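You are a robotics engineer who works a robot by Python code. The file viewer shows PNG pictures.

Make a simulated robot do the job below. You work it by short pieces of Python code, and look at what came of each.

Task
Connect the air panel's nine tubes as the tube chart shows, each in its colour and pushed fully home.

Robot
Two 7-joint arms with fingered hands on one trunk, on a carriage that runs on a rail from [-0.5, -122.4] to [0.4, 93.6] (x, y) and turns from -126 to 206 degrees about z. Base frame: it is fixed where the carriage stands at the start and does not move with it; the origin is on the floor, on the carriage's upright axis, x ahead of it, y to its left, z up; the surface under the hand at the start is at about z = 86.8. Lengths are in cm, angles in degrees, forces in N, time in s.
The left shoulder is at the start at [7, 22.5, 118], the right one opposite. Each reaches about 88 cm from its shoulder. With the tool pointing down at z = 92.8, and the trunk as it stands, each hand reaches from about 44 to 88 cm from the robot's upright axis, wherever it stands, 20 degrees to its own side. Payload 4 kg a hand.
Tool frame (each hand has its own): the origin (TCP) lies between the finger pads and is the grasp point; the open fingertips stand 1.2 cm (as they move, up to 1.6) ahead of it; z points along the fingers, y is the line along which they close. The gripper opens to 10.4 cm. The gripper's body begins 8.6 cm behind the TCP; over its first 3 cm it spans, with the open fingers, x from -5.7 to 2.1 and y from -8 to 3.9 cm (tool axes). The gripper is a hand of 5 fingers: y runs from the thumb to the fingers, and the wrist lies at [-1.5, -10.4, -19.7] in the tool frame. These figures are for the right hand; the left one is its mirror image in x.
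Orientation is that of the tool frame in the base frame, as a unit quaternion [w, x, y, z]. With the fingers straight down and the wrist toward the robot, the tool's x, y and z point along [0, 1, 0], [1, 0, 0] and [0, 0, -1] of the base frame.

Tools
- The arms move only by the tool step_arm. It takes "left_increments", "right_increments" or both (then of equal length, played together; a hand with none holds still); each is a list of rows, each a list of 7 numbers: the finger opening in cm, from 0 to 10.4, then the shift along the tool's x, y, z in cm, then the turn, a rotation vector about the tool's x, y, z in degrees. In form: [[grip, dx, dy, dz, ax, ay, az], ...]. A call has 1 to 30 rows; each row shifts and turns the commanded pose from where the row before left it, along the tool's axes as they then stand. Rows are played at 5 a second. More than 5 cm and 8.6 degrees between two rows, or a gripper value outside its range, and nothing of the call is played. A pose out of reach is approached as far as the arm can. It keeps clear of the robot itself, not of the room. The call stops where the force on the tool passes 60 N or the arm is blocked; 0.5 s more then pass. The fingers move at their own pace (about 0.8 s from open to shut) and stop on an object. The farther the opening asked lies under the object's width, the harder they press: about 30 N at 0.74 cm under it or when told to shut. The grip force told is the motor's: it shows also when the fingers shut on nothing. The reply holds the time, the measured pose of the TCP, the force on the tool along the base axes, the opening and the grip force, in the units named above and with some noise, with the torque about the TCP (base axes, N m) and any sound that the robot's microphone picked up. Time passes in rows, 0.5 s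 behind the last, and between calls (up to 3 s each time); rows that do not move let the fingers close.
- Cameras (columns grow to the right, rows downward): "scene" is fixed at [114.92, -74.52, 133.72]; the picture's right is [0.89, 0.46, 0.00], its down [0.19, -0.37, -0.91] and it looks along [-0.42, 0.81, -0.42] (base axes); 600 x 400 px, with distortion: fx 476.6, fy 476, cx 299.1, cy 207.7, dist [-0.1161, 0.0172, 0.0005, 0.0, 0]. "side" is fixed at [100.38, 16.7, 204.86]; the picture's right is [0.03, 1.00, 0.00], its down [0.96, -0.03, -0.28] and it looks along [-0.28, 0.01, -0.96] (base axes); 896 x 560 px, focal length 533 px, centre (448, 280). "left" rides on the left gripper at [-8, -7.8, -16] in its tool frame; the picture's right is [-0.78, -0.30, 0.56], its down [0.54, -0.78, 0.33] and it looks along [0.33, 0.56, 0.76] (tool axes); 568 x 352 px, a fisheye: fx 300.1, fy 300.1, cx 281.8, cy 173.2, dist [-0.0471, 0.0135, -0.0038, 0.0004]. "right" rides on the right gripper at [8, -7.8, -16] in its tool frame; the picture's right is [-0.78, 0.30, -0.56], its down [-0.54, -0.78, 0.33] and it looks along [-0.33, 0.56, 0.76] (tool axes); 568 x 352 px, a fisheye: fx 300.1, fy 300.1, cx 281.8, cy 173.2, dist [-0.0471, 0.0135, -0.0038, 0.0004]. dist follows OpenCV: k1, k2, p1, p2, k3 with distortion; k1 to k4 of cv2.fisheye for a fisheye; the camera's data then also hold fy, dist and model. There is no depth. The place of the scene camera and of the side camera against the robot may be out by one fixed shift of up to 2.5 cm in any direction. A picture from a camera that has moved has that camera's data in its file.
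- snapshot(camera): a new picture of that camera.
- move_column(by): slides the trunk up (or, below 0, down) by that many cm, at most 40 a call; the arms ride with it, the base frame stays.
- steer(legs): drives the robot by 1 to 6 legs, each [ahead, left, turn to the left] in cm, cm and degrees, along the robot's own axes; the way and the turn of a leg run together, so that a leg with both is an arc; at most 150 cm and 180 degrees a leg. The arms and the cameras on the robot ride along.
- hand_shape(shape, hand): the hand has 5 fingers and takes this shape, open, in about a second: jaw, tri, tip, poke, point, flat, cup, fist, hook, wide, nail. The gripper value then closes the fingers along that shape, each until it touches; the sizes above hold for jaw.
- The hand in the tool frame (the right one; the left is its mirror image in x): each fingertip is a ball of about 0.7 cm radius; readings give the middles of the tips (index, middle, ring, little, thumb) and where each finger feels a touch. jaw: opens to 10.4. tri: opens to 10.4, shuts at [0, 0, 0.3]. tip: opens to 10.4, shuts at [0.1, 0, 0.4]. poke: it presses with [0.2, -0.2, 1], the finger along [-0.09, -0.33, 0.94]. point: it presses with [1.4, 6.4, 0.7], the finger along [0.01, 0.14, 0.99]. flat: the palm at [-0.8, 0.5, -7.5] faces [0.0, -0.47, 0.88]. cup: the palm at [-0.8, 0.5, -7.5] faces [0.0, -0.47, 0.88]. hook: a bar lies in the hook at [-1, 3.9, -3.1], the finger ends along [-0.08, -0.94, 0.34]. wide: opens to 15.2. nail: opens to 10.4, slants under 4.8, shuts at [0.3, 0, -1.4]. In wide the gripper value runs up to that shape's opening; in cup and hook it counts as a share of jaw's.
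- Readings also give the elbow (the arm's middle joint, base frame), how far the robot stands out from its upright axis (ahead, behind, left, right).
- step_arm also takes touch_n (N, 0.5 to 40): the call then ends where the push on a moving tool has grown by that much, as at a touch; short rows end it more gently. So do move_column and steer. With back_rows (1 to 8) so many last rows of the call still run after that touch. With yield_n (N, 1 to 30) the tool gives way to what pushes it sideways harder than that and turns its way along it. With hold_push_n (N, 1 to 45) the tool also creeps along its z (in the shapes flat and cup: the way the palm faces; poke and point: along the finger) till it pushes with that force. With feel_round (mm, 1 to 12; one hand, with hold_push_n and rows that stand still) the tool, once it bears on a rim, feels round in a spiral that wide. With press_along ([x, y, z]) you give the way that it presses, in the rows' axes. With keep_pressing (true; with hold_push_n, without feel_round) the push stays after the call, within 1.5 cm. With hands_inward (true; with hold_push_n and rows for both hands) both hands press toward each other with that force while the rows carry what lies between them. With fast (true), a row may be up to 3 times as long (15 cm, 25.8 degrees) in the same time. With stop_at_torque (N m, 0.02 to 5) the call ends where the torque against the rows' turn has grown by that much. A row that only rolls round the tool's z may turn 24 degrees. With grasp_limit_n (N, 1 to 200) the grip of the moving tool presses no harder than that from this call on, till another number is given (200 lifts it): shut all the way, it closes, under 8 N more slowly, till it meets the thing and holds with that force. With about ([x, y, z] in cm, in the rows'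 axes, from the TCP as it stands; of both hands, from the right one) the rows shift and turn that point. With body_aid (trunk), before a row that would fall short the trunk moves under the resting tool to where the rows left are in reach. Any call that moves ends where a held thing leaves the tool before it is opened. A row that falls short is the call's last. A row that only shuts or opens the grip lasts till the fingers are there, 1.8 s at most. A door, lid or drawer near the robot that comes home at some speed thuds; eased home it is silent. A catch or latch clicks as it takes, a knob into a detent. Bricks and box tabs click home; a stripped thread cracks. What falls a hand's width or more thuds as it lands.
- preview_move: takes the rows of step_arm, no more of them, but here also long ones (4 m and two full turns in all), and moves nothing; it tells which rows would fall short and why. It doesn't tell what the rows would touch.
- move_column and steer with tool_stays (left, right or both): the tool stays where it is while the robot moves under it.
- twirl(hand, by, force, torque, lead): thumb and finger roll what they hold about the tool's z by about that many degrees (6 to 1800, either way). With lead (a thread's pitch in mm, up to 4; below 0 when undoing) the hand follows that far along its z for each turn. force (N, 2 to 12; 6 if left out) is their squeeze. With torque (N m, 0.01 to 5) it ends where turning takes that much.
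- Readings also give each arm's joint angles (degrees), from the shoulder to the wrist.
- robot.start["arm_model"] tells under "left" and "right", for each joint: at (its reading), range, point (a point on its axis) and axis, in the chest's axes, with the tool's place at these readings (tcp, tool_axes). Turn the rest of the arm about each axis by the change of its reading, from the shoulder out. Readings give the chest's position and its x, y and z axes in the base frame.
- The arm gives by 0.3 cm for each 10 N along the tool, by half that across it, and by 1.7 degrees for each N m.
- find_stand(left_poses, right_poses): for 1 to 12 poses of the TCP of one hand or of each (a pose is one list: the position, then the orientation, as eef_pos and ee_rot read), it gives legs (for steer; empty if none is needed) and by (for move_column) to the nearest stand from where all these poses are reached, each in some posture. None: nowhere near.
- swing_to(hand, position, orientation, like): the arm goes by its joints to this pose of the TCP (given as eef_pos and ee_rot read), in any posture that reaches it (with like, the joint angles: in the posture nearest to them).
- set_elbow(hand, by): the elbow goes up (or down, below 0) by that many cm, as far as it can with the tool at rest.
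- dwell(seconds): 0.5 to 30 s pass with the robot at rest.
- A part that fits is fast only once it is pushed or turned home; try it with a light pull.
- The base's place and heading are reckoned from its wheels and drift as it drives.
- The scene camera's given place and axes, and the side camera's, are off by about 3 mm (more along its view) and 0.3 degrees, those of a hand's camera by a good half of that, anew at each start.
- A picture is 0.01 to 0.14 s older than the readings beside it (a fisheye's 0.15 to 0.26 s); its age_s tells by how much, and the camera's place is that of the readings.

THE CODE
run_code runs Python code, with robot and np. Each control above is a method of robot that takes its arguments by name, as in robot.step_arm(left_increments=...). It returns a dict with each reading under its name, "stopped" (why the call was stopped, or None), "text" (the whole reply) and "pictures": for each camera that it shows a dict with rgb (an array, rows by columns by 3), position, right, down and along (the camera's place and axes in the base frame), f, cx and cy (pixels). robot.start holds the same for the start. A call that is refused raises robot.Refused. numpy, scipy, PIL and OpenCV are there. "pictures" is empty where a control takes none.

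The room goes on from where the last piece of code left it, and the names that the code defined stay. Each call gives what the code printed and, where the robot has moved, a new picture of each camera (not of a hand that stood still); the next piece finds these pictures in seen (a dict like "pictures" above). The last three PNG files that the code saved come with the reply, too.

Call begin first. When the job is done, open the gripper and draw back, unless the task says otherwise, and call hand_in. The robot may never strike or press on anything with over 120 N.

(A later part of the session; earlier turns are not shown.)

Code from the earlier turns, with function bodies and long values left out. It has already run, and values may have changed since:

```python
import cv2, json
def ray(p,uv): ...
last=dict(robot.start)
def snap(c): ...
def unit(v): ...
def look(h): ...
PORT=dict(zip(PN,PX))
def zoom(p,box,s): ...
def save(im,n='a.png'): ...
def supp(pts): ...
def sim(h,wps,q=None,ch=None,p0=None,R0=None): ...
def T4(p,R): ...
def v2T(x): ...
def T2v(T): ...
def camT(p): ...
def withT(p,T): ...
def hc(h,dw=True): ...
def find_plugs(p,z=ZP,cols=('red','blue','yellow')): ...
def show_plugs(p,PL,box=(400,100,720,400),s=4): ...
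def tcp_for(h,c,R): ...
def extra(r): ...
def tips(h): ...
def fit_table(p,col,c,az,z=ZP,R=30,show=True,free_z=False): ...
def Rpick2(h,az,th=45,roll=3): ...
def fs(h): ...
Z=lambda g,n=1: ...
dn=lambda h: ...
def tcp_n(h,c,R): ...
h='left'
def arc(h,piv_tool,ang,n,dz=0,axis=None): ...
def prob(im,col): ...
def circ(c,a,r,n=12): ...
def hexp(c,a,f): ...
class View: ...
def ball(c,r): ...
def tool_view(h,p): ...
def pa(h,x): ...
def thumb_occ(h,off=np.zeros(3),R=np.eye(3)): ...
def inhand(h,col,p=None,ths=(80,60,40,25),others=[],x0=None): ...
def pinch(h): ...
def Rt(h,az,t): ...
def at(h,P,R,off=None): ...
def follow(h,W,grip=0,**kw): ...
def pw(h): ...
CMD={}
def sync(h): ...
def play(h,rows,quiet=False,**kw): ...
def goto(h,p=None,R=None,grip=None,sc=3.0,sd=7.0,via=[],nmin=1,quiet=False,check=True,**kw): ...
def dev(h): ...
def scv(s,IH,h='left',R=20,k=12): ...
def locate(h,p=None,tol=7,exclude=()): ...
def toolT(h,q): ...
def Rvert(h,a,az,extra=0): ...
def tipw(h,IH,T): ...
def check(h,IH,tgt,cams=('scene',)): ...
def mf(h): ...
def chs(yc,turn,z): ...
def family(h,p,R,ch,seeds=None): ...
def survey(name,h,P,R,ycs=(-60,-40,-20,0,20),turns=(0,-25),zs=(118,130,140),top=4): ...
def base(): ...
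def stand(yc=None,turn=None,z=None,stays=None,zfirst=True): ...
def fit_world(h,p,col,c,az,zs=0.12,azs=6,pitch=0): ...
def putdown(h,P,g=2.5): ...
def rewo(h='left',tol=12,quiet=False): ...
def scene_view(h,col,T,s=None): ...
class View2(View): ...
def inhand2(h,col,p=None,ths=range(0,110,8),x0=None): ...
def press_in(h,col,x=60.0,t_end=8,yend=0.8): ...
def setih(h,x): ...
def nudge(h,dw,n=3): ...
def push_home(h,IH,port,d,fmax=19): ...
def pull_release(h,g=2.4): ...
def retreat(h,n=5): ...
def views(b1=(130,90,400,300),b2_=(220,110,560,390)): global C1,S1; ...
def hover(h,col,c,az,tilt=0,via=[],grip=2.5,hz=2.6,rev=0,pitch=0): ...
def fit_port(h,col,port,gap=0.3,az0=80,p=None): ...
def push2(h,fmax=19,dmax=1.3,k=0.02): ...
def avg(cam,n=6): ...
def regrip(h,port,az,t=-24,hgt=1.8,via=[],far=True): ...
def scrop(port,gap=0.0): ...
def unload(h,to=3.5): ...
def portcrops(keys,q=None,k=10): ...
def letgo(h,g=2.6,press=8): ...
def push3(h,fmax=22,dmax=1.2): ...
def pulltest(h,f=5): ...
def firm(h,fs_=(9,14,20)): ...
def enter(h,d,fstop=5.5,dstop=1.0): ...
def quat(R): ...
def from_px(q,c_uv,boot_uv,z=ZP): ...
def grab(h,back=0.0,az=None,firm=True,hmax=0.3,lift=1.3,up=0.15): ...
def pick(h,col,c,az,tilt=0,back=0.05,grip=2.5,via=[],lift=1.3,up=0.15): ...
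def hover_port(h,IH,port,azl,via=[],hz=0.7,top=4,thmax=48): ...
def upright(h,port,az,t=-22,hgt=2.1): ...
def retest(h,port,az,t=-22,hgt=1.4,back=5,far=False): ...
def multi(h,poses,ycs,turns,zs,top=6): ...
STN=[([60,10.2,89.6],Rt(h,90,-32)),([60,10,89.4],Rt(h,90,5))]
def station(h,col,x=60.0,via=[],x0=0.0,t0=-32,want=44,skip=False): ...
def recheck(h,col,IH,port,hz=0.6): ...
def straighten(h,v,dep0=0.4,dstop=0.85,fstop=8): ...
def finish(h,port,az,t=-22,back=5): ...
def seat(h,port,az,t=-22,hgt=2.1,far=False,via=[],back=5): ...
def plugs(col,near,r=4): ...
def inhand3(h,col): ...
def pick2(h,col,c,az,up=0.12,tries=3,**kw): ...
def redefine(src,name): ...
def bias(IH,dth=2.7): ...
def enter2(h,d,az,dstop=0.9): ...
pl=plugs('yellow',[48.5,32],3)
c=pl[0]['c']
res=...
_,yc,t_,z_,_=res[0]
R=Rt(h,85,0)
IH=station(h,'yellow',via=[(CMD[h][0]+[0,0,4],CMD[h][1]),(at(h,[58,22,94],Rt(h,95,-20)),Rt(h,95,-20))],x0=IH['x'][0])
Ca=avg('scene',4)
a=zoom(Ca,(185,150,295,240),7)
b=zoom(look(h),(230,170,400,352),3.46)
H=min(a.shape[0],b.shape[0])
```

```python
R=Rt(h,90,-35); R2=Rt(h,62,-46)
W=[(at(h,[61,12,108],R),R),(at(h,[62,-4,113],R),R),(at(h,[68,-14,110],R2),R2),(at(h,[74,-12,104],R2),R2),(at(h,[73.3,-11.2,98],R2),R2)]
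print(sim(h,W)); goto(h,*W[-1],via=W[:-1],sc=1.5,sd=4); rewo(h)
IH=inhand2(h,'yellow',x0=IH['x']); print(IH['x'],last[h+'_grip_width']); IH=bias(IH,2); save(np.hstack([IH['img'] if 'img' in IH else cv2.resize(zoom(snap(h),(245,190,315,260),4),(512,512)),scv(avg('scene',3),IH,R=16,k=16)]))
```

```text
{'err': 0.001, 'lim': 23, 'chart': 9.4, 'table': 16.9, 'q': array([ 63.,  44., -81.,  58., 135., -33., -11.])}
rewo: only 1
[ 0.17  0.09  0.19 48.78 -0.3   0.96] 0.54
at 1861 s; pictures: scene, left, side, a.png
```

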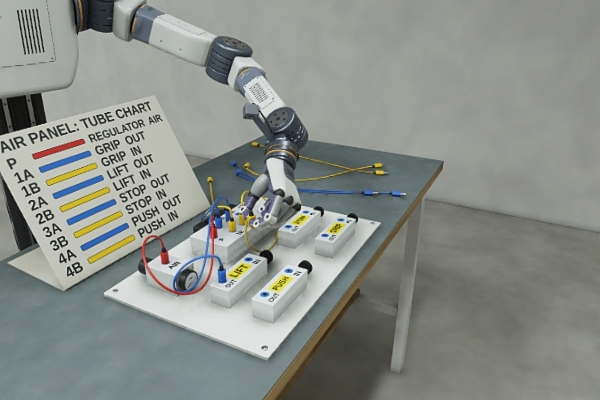

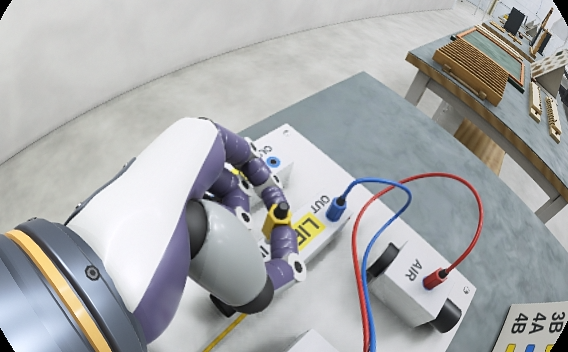

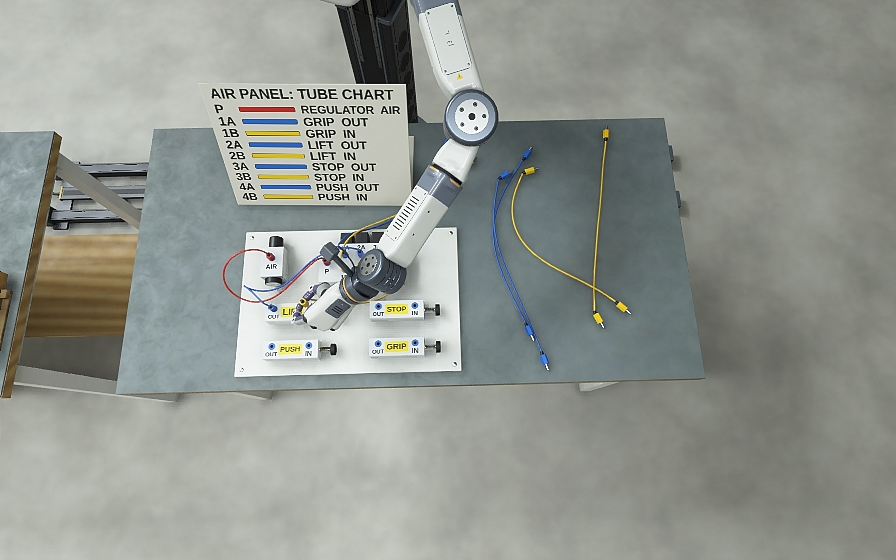

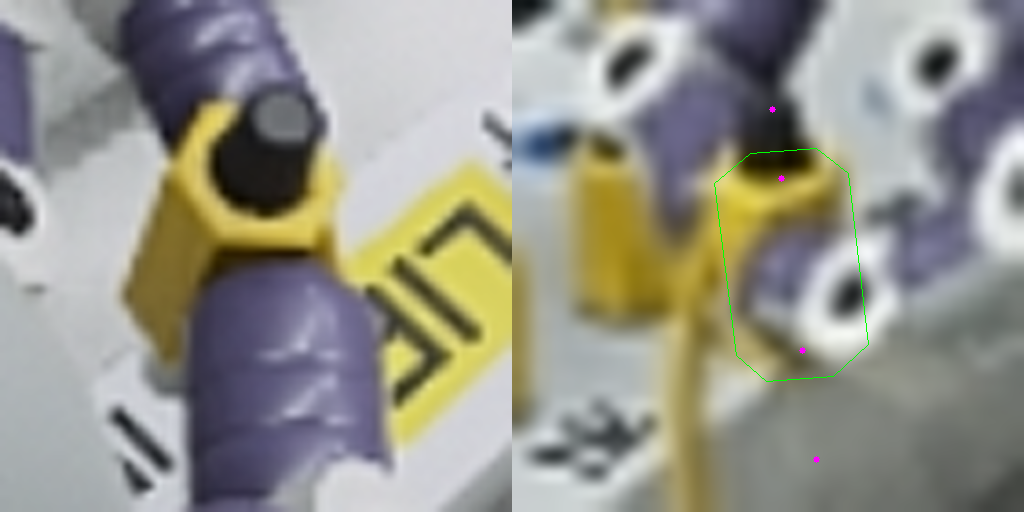

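```python
R=Rt(h,75,-35); R2=Rt(h,90,-10); R3=Rt(h,90,20)
W=[(at(h,[73,-10,108],R),R),(at(h,[70,8,112],R),R),(at(h,[65,26,104],R2),R2),(at(h,[62,34,96],R3),R3)]
print(sim(h,W)); goto(h,*W[-1],via=W[:-1],sc=1.5,sd=4)
ims=[zoom(look(h),(230,150,400,300),3)]
r=goto(h,at(h,[62,40,95],R3),R3,sc=0.5,touch_n=1.5); print(pw(h),mf(h),last[h+'_grip_width'])
ims.append(zoom(look(h),(230,150,400,300),3)); save(np.hstack(ims))
```

```text
{'err': 0.0, 'lim': 26, 'chart': 12.0, 'table': 21.3, 'q': array([  86.,   94., -121.,  105.,   28.,  -49.,   65.])}
[61.99 40.18 94.94] [ 0.01  0.05 -0.42] 0.55
at 1876 s; pictures: scene, left, side, a.png
```

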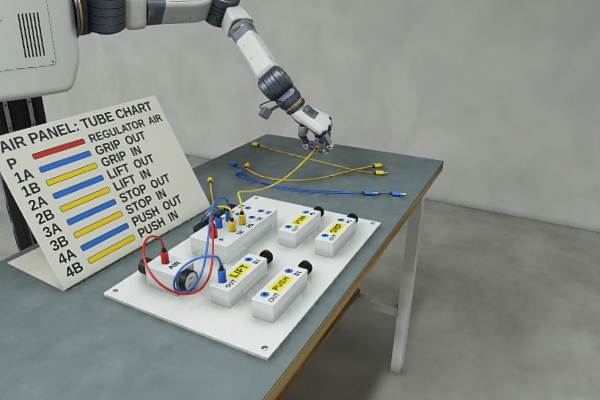

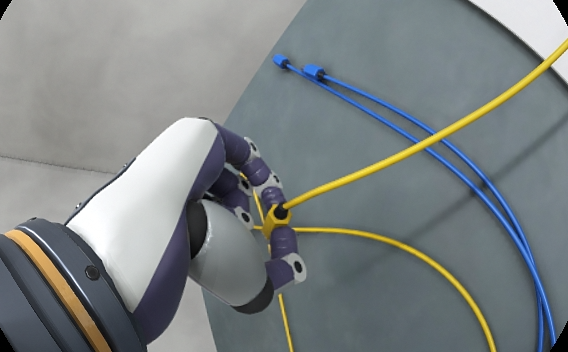

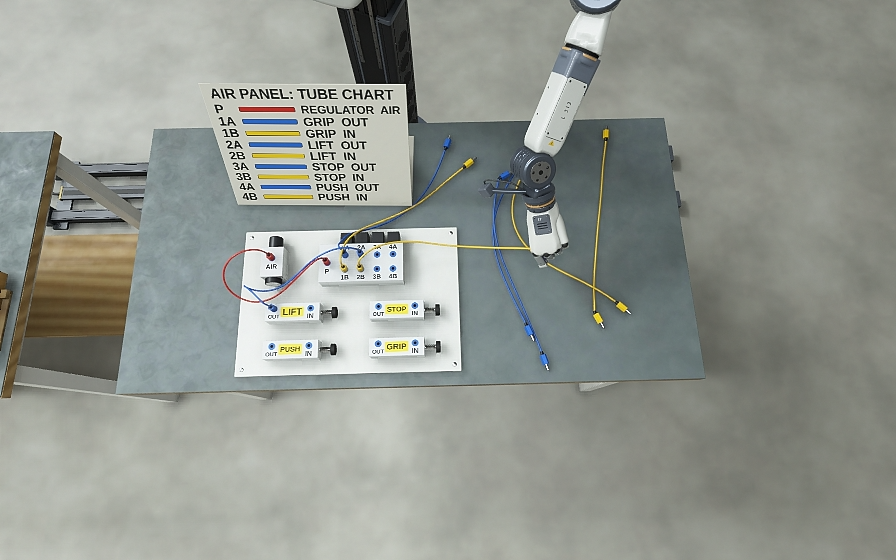

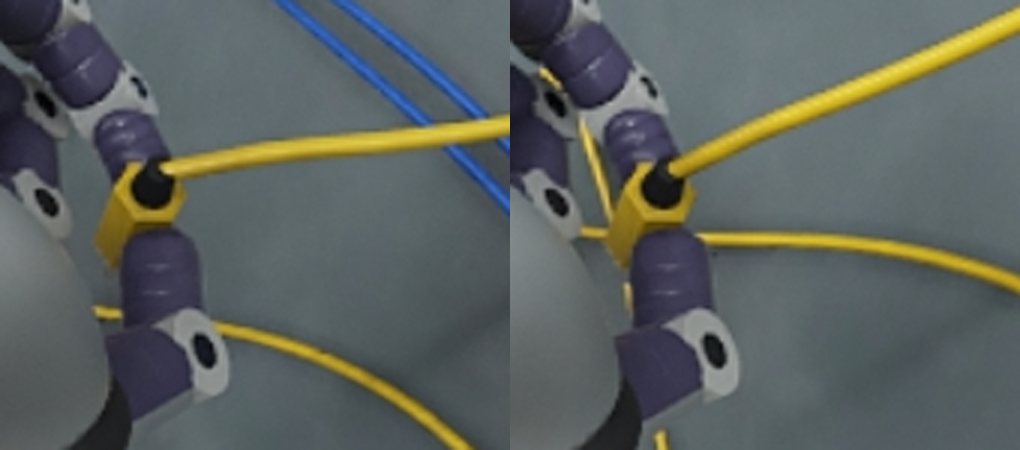

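```python
R3=Rt(h,95,15); R=Rt(h,95,0); R1=Rt(h,85,-20)
W=[(at(h,[58,28,96],R3),R3),(at(h,[60,14,100],R),R),(at(h,[65,3,103],R1),R1)]
print(sim(h,W)); goto(h,*W[-1],via=W[:-1],sc=1.5,sd=4)
Ca=avg('scene',3); a=zoom(Ca,(175,130,305,250),5); b=zoom(look(h),(230,150,430,350),3); save(np.hstack([a,b]))
```

```text
{'err': 0.0, 'lim': 23, 'chart': 12.7, 'table': 20.6, 'q': array([  81.,   74., -101.,  110.,   47.,  -41.,   84.])}
at 1883 s; pictures: scene, left, side, a.png
```

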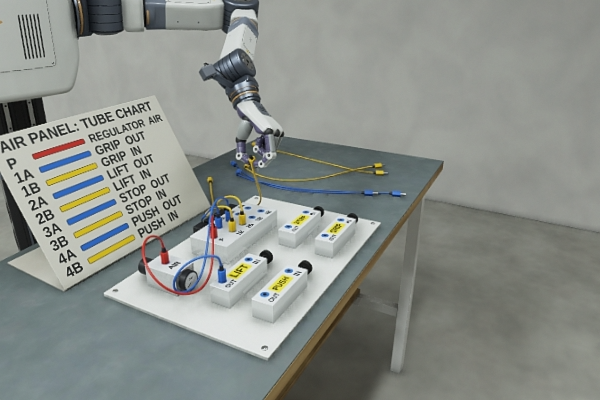

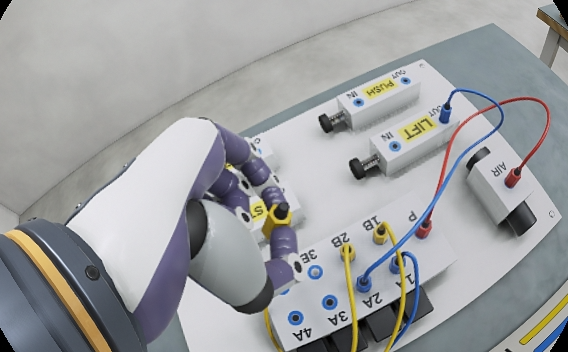

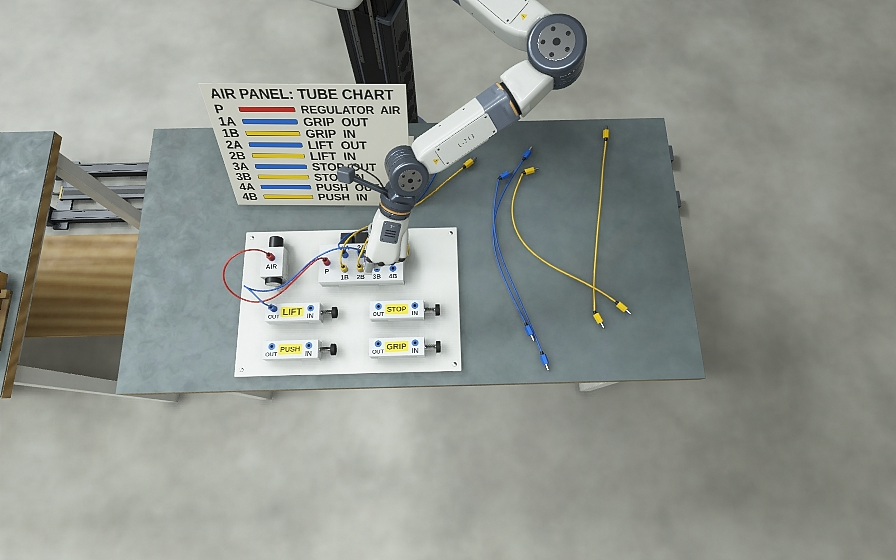

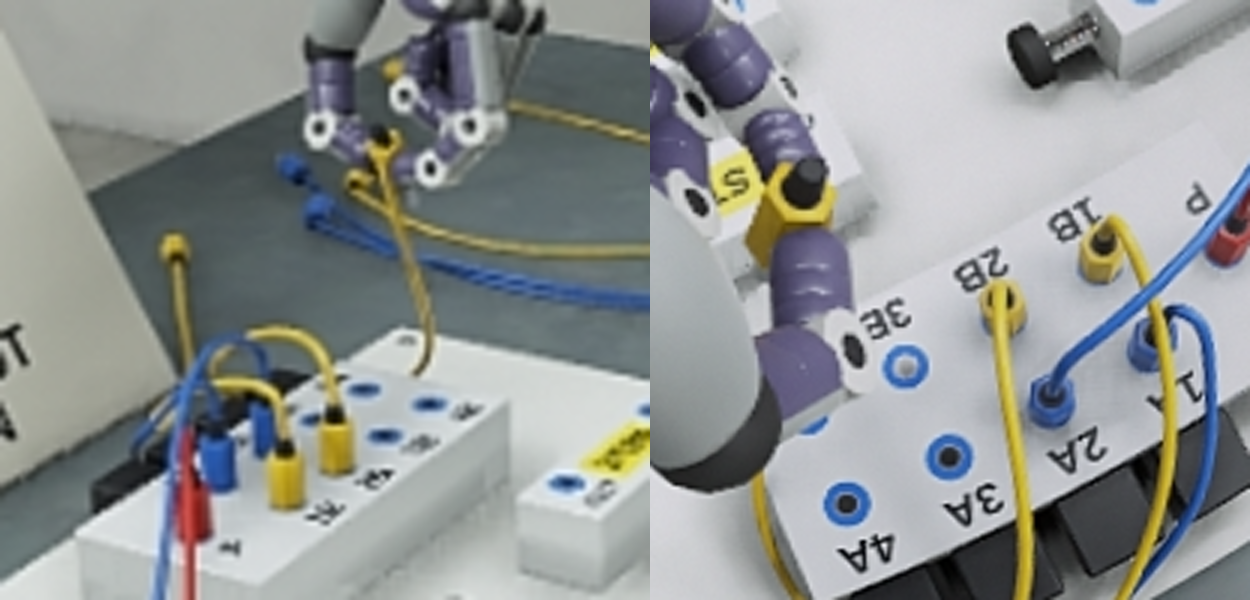

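```python
R=Rt(h,90,-20); R2=Rt(h,75,-40); R3=Rt(h,62,-48)
for yy in(-26,-32,-37):
    W=[(at(h,[65,0,116],R),R),(at(h,[67,-18,117],R),R),(at(h,[69,yy,108],R),R),(at(h,[69,yy+4,102],R2),R2),(at(h,[71,-18,100.5],R3),R3),(at(h,[73.3,-11.2,97],R3),R3)]
    print(yy,sim(h,W[:3]),sim(h,W))
```

```text
-26 {'err': 0.0, 'lim': 30, 'chart': 12.3, 'table': 30.3, 'q': array([ 87.,  26., -98.,  78.,  52., -59.,  98.])} {'err': 0.001, 'lim': 30, 'chart': 8.0, 'table': 15.4, 'q': array([ 57.,  42., -71.,  55., 130., -36., -11.])}
-32 {'err': 0.0, 'lim': 30, 'chart': 12.0, 'table': 30.3, 'q': array([ 87.,  15., -97.,  66.,  53., -59.,  96.])} {'err': 0.001, 'lim': 30, 'chart': 7.9, 'table': 15.4, 'q': array([ 57.,  42., -69.,  55., 128., -37., -11.])}
-37 {'err': 0.0, 'lim': 28, 'chart': 11.6, 'table': 30.3, 'q': array([ 86.,   5., -97.,  53.,  55., -57.,  92.])} {'err': 0.001, 'lim': 28, 'chart': 7.7, 'table': 15.4, 'q': array([ 56.,  41., -67.,  55., 126., -37., -10.])}
at 1883 s; pictures: none, as the robot has not moved
```

```python
yy=-35
W=[(at(h,[65,0,116],R),R),(at(h,[67,-18,117],R),R),(at(h,[69,yy,108],R),R)]
goto(h,*W[-1],via=W[:-1],sc=1.5,sd=4); print(mf(h),last[h+'_grip_width'])
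Ca=avg('scene',3); save(zoom(Ca,(120,150,300,310),5))
```

```text
[ 0.08  0.13 -0.35] 0.55
at 1891 s; pictures: scene, left, side, a.png
```

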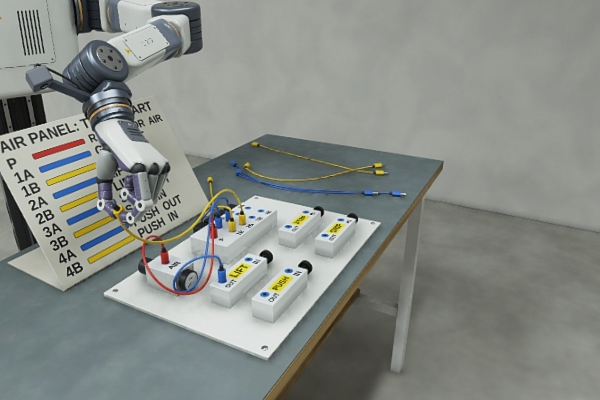

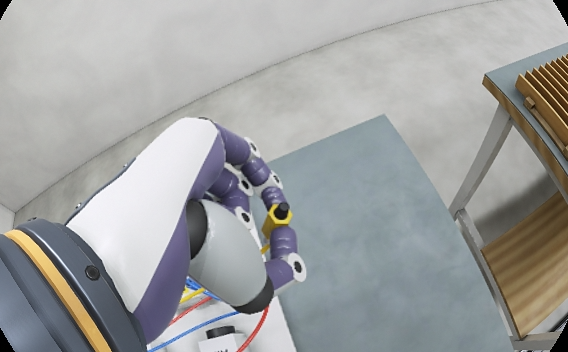

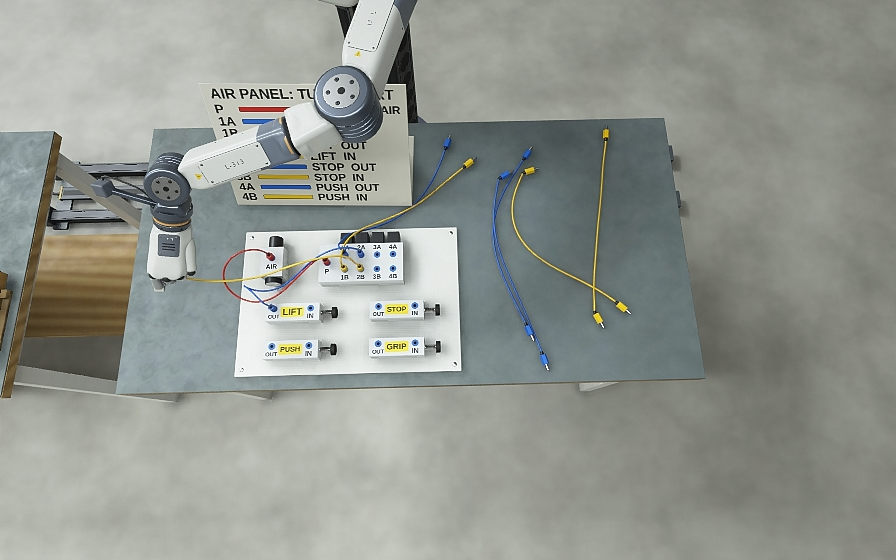

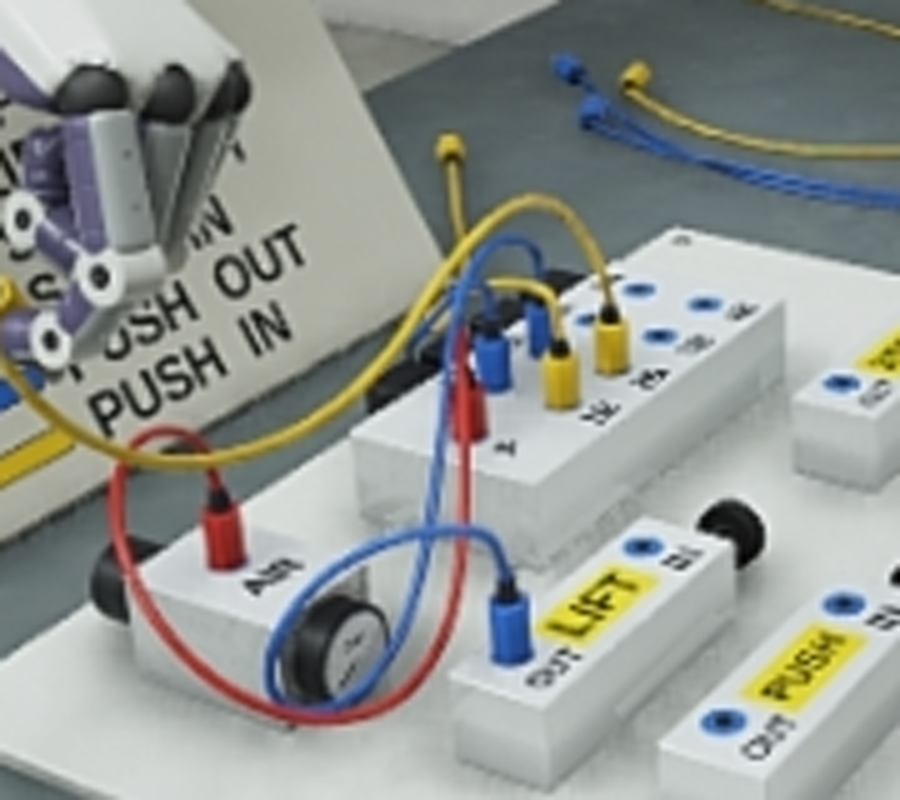

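```python
R2=Rt(h,78,-35); R3=Rt(h,62,-48)
W=[(at(h,[70,-29,102],R),R),(at(h,[73,-20,102],R2),R2),(at(h,[75,-10,100],R3),R3),(at(h,[74,-10,97],R3),R3)]
goto(h,*W[-1],via=W[:-1],sc=1.0,sd=4); print(mf(h),last[h+'_grip_width']); rewo(h)
Ca=avg('scene',3); save(zoom(Ca,(140,170,310,310),5)); I2=inhand2(h,'yellow',x0=IH['x']); print(I2['x'])
```

```text
[-0.14 -0.2   0.08] 0.55
rewo: only 1
[ 0.23  0.08  0.19 49.43  0.12  3.72]
at 1901 s; pictures: scene, left, side, a.png
```

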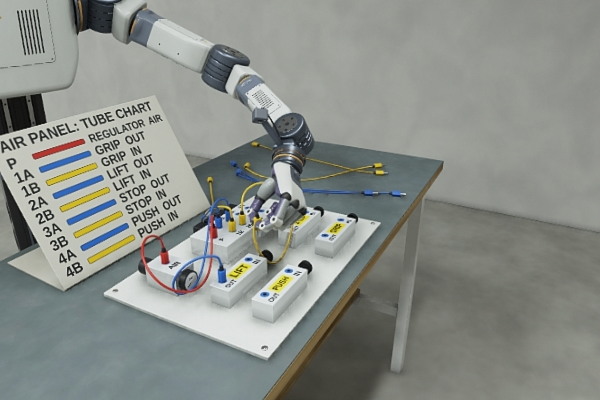

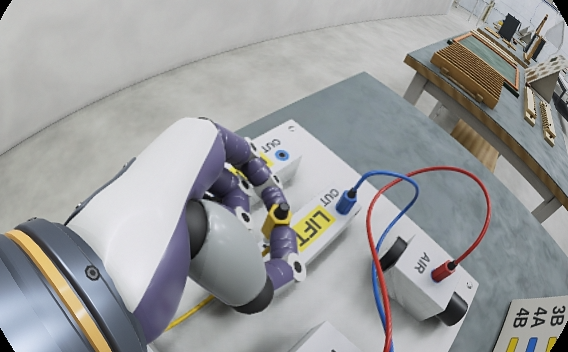

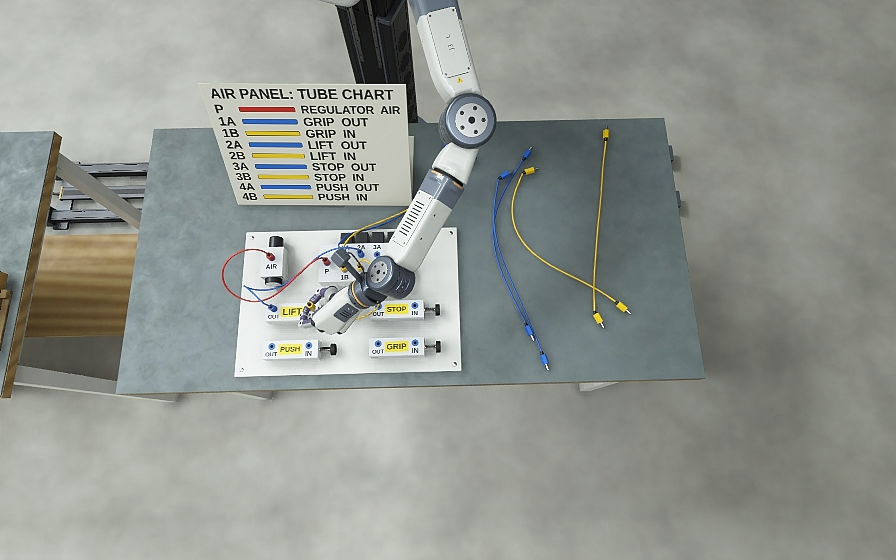

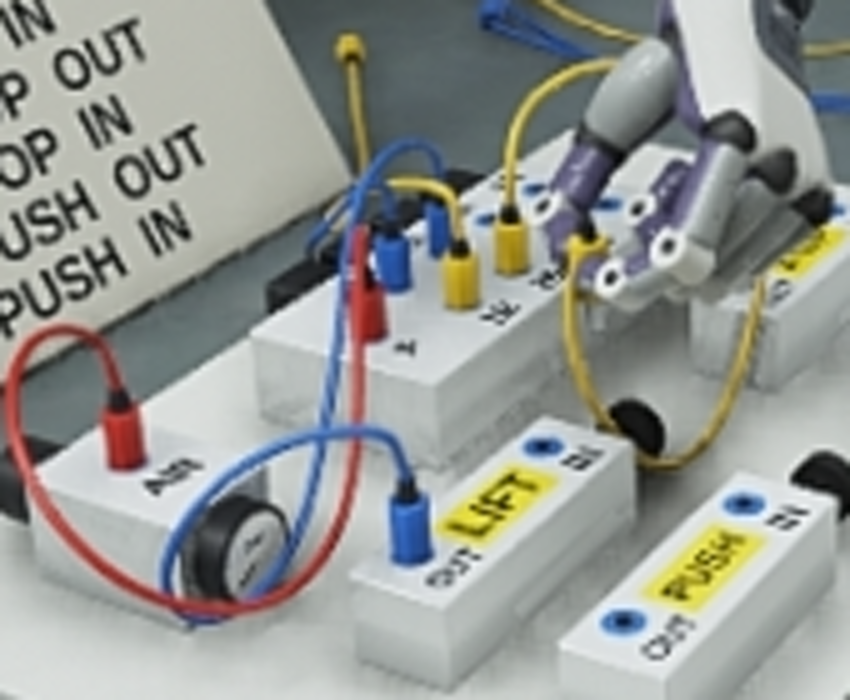

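```python
IH=bias(I2,2.2); d,im=hover_port(h,IH,'LI',62,top=3,thmax=53); save(im)
Ca=avg('scene',3); save(zoom(Ca,(200,190,310,300),6),'b.png')
```

```text
hand tilt 51.6
{'err': 0.0, 'lim': 31, 'chart': 4.6, 'table': 8.8, 'q': array([ 50.,  32., -60.,  39., 133., -42., -26.])}
 n 1 d [-0.11  0.06  1.1 ]
 n 1 d [ 0.13 -0.18  0.6 ] [-0.2, 0.0, -0.5] 0.55
at 1904 s; pictures: scene, left, side, a.png, b.png
```

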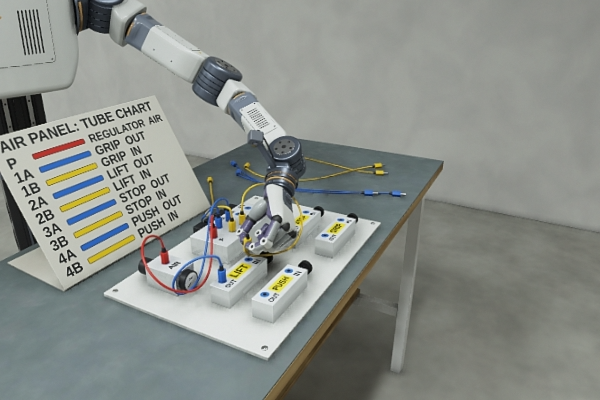

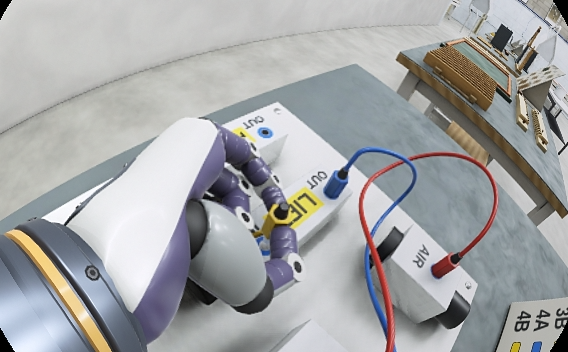

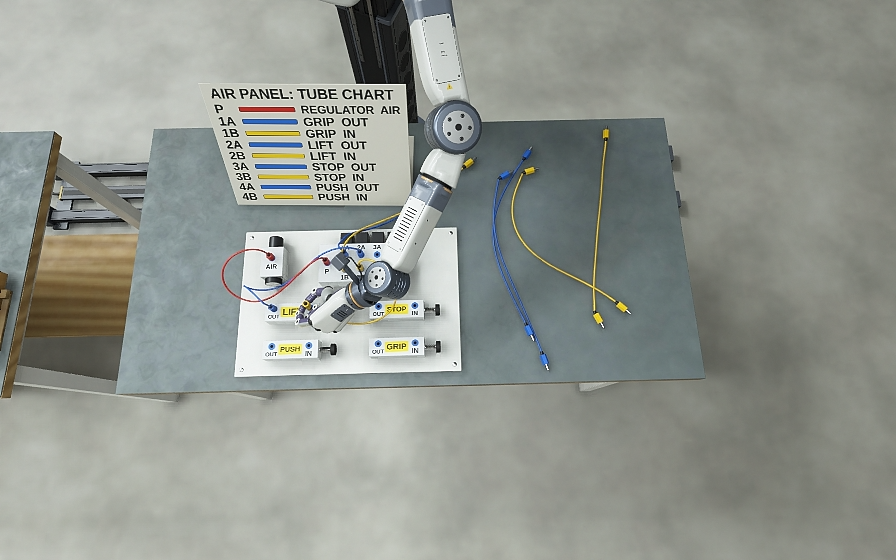

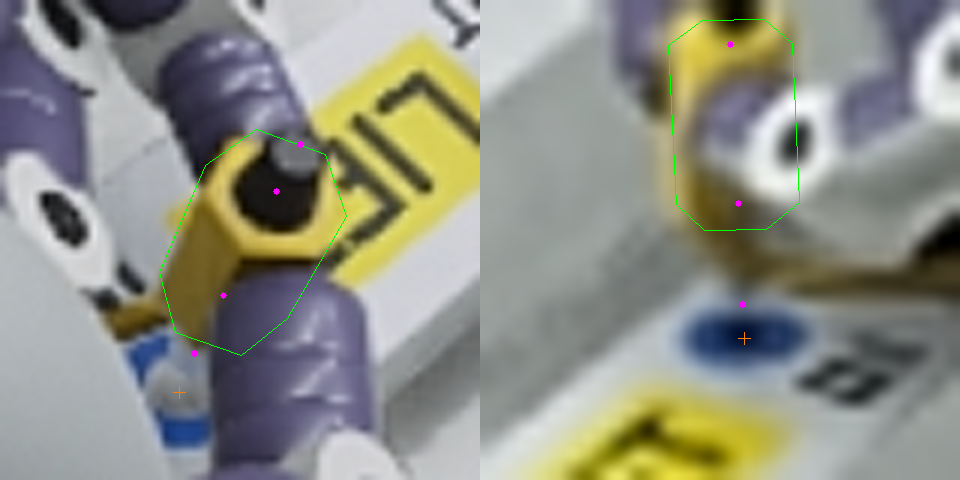

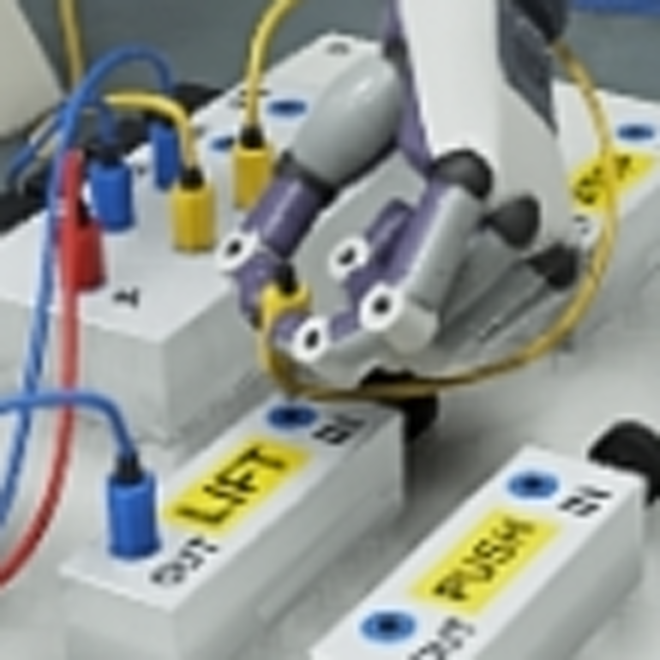

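```python
why,dep=enter2(h,d,62,dstop=0.68); ims=[scrop('LI'),zoom(look(h),(235,170,325,280),4)]
if why=='in':
    F=mf(h); nudge(h,np.r_[np.clip(0.05*F[:2],-.15,.15),0.05*max(F[2]-1,0)]); play(h,Z(3.0,3),quiet=True); sync(h)
    ims+=[scrop('LI'),zoom(look(h),(235,170,325,280),4)]
save(np.hstack(ims))
```

```text
enter -0.01:0.1/0.1 -0.03:0.5/-0.1 0.24:0.7/-0.1 0.36:1.6/-0.2 0.48:2.7/-0.2 0.49:3.6/-0.1 0.71:3.6/-0.8 in w 0.54 tq 0.05 moved [-0.05  0.03] [0, 4]
at 1915 s; pictures: scene, left, side, a.png
```

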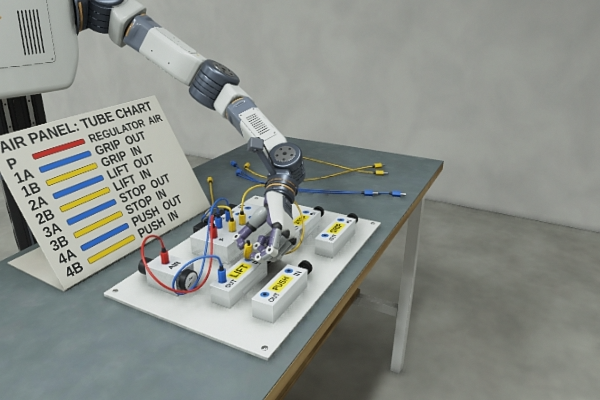

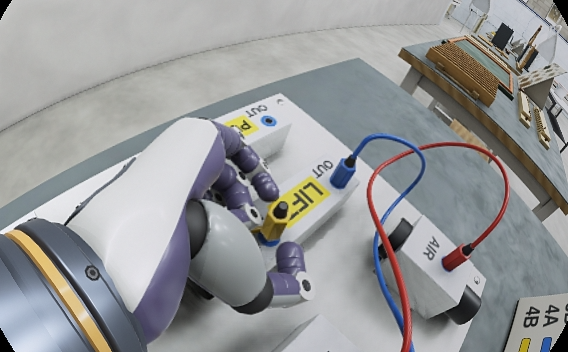

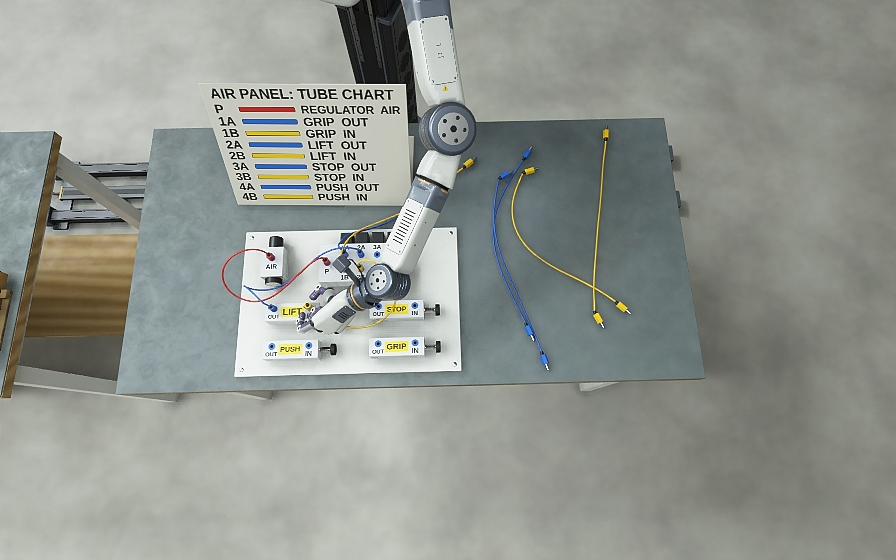

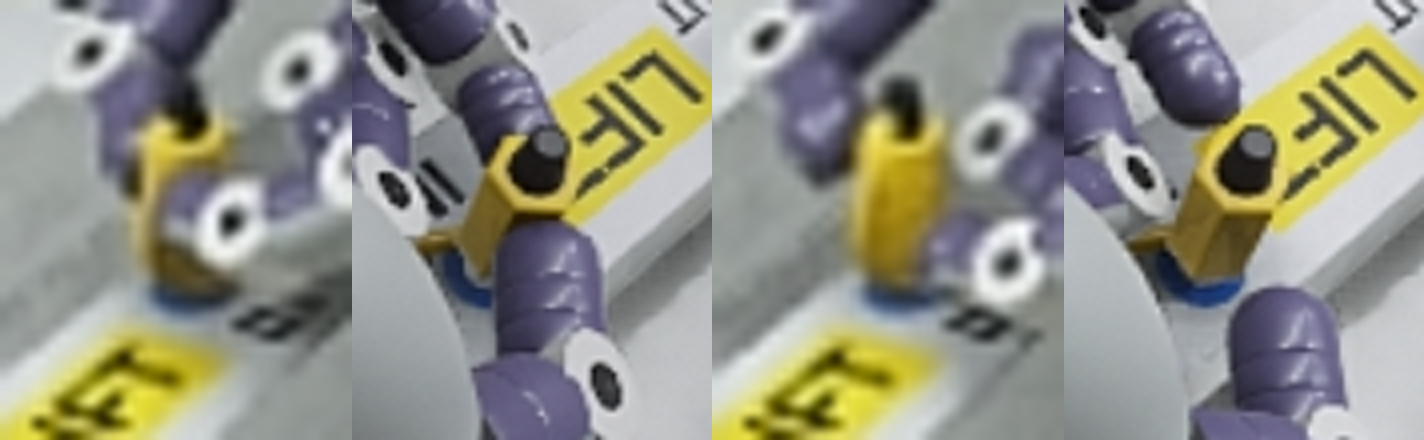

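```python
p,R=CMD[h]; r=goto(h,p-R[:,2]*2.5+[0,0,2.5],sc=0.5,touch_n=3); r=goto(h,CMD[h][0]+[1,2,7],sc=1,touch_n=3)
R=Rt(h,80,-10); goto(h,at(h,[74,16,104],R),R,via=[(CMD[h][0]+[0,5,4],CMD[h][1])],sc=2); q=rewo(h)
Ca=avg('scene',3); save(zoom(Ca,(200,170,330,290),7),'a.png'); S1=avg('side',3); save(zoom(S1,(270,220,430,370),6),'b.png')
```

```text
rewo n 10 e 0.07 d [ 0.03 -0.11 -0.1 ] dev [0.07 0.04 0.01] WO [ 0.04  0.1  -0.45]
at 1926 s; pictures: scene, left, side, a.png, b.png
```

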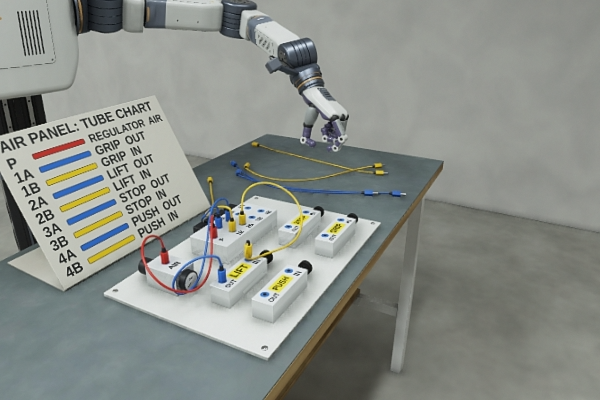

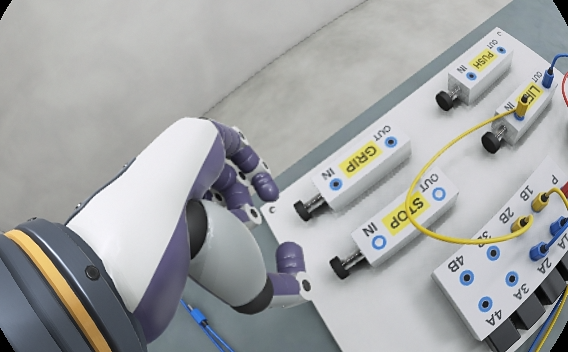

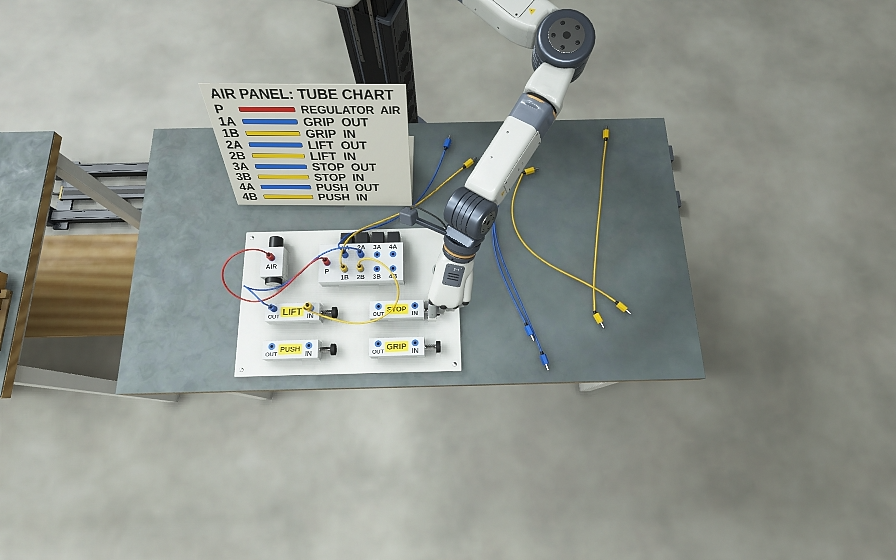

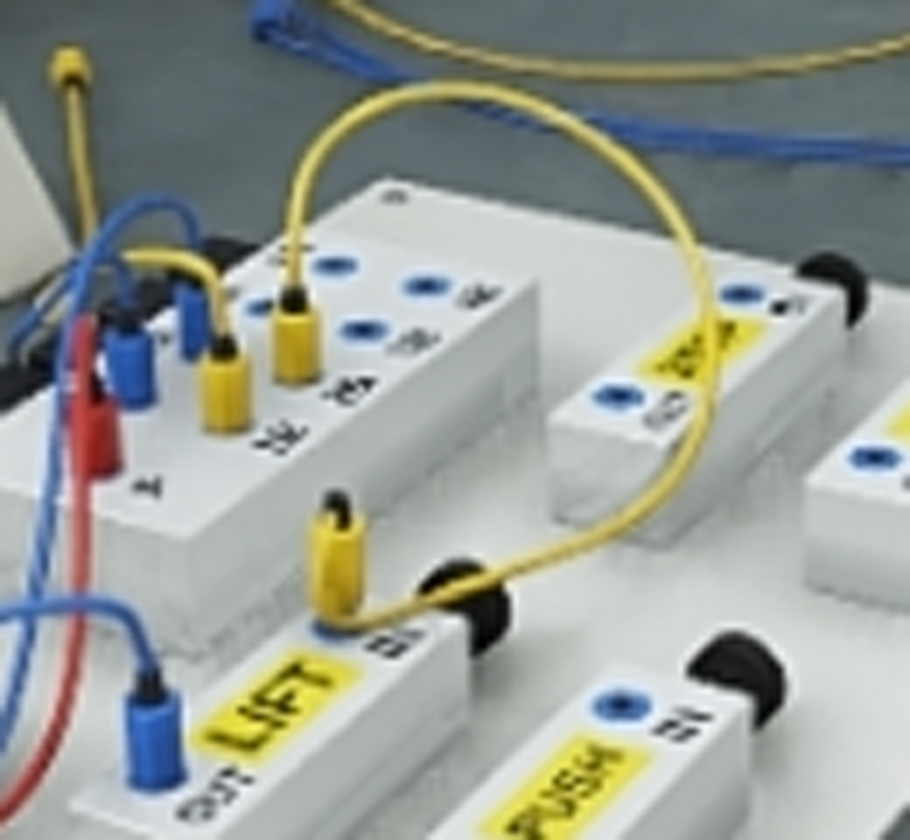

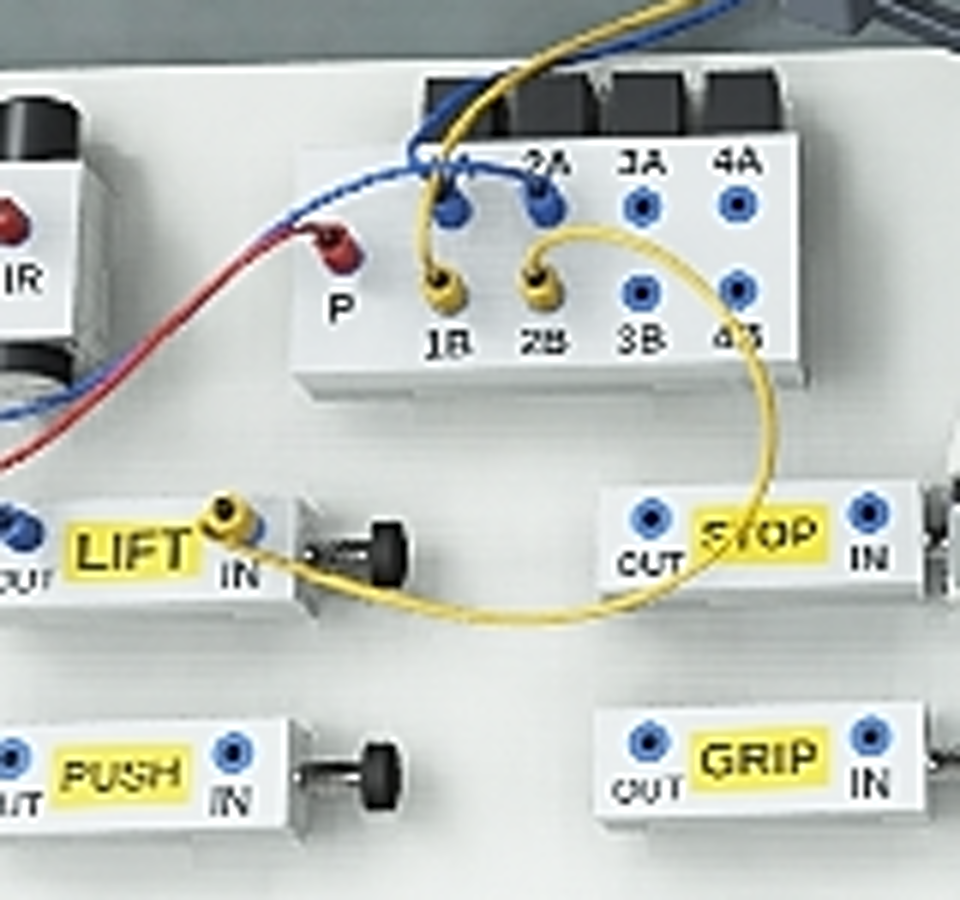

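```python
def curve3(pa_,ptsa,pb_,ptsb):
    A=np.array(ptsa,float); B=np.array(ptsb,float); Bd=np.vstack([np.linspace(B[i],B[i+1],20,endpoint=False) for i in range(len(B)-1)]+[B[-1:]])
    ra=ray(pa_,A); rb=ray(pb_,Bd); oa,ob=pa_['position'],pb_['position']; out=[]
    for u in ra:
        u=unit(u); cands=[]
        for v in rb:
            v=unit(v); M=np.c_[u,-v]; t=np.linalg.lstsq(M,ob-oa,rcond=None)[0]; X=oa+u*t[0]; cands.append((np.linalg.norm(X-(ob+v*t[1])),*X))
        c=np.array(cands); loc=[i for i in range(len(c)) if c[i,0]<0.35 and c[i,0]<=c[max(i-1,0),0] and c[i,0]<=c[min(i+1,len(c)-1),0]]
        out.append([c[i,1:] for i in loc])
    return out
uz=lambda pts,o,s:[((x+.5)/s-.5+o[0],(y+.5)/s-.5+o[1]) for x,y in pts]
sd_=uz([(540,250),(590,232),(650,250),(720,305),(760,365),(773,440),(755,510),(700,575),(620,610),(520,620),(420,610),(320,585),(230,545)],(270,220),6)
sc_=uz([(296,290),(296,230),(320,150),(380,103),(460,88),(550,108),(630,165),(690,250),(712,340),(705,420),(670,485),(600,540),(500,575),(400,612),(350,625)],(200,170),7)
for o in curve3(S1,sd_,Ca,sc_): print([np.round(x,1) for x in o])
```

```text
[array([64.5,  0.2, 96.5]), array([64.8,  0.3, 97.5])]
[array([62.9,  1.5, 93.6]), array([64. ,  2. , 96.9])]
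[array([65. ,  4.2, 97.6])]
[array([67. ,  6.7, 97.2])]
[array([68.9,  8. , 96.2]), array([63.9,  6.4, 79. ])]
[array([71.2,  8.2, 94.4]), array([67.6,  7.1, 81. ])]
[array([73.2,  7.4, 92.4]), array([71.1,  6.6, 83.7])]
[array([74.9,  5.1, 89.2]), array([74.7,  5. , 88.7])]
[array([76.4,  2.3, 90.5])]
[array([77.6, -0.5, 95.4]), array([76.5, -1.5, 89.7])]
[array([78. , -3.2, 99.2]), array([76. , -5.1, 89.8])]
[array([ 77.7,  -5.9, 102.2]), array([75.1, -8.7, 90.3])]
[array([ 76.7,  -8.4, 104.1]), array([ 73.5, -12. ,  90.4])]
at 1926 s; pictures: none, as the robot has not moved
```

```python
R=Rt(h,90,8); R2=Rt(h,100,0); R3=Rt(h,110,0)
W0=[(at(h,[76.5,-2,101],R),R),(at(h,[76.5,-2,88.9],R),R)]
W1=[(at(h,[75,-5,97],R),R),(at(h,[71,-9,103],R2),R2),(at(h,[65,-12.5,105],R3),R3),(at(h,[58.5,-16.5,102],R3),R3)]
print(sim(h,W0),sim(h,W0+W1))
goto(h,at(h,[76.5,-2,92.5],R),R,via=[(at(h,[76.5,8,104],R),R),W0[0]],grip=3.0,sc=1.5); rewo(h); ims=[zoom(snap(h),(200,150,370,300),3)]
r=goto(h,at(h,[76.5,-2,88.9],R),R,sc=0.5,touch_n=2.5); print(pw(h),last.get(h+'_touch')); ims.append(zoom(look(h),(200,150,370,300),3)); save(np.hstack(ims))
```

```text
{'err': 0.001, 'lim': 45, 'chart': 8.2, 'table': 14.9, 'q': array([ 64.,  37., -88.,  63.,  36., -57.,  70.])} {'err': 0.001, 'lim': 12, 'chart': 8.2, 'table': 14.9, 'q': array([  70.,   27.,  -84.,   97.,   37., -103.,  110.])}
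rewo n 3 e 0.03 d [-0.15 -0.11  0.1 ] dev [ 0.14  0.03 -0.19] WO [-0.12 -0.01 -0.35]
[76.46 -1.95 89.09] None
at 1933 s; pictures: scene, left, side, a.png
```

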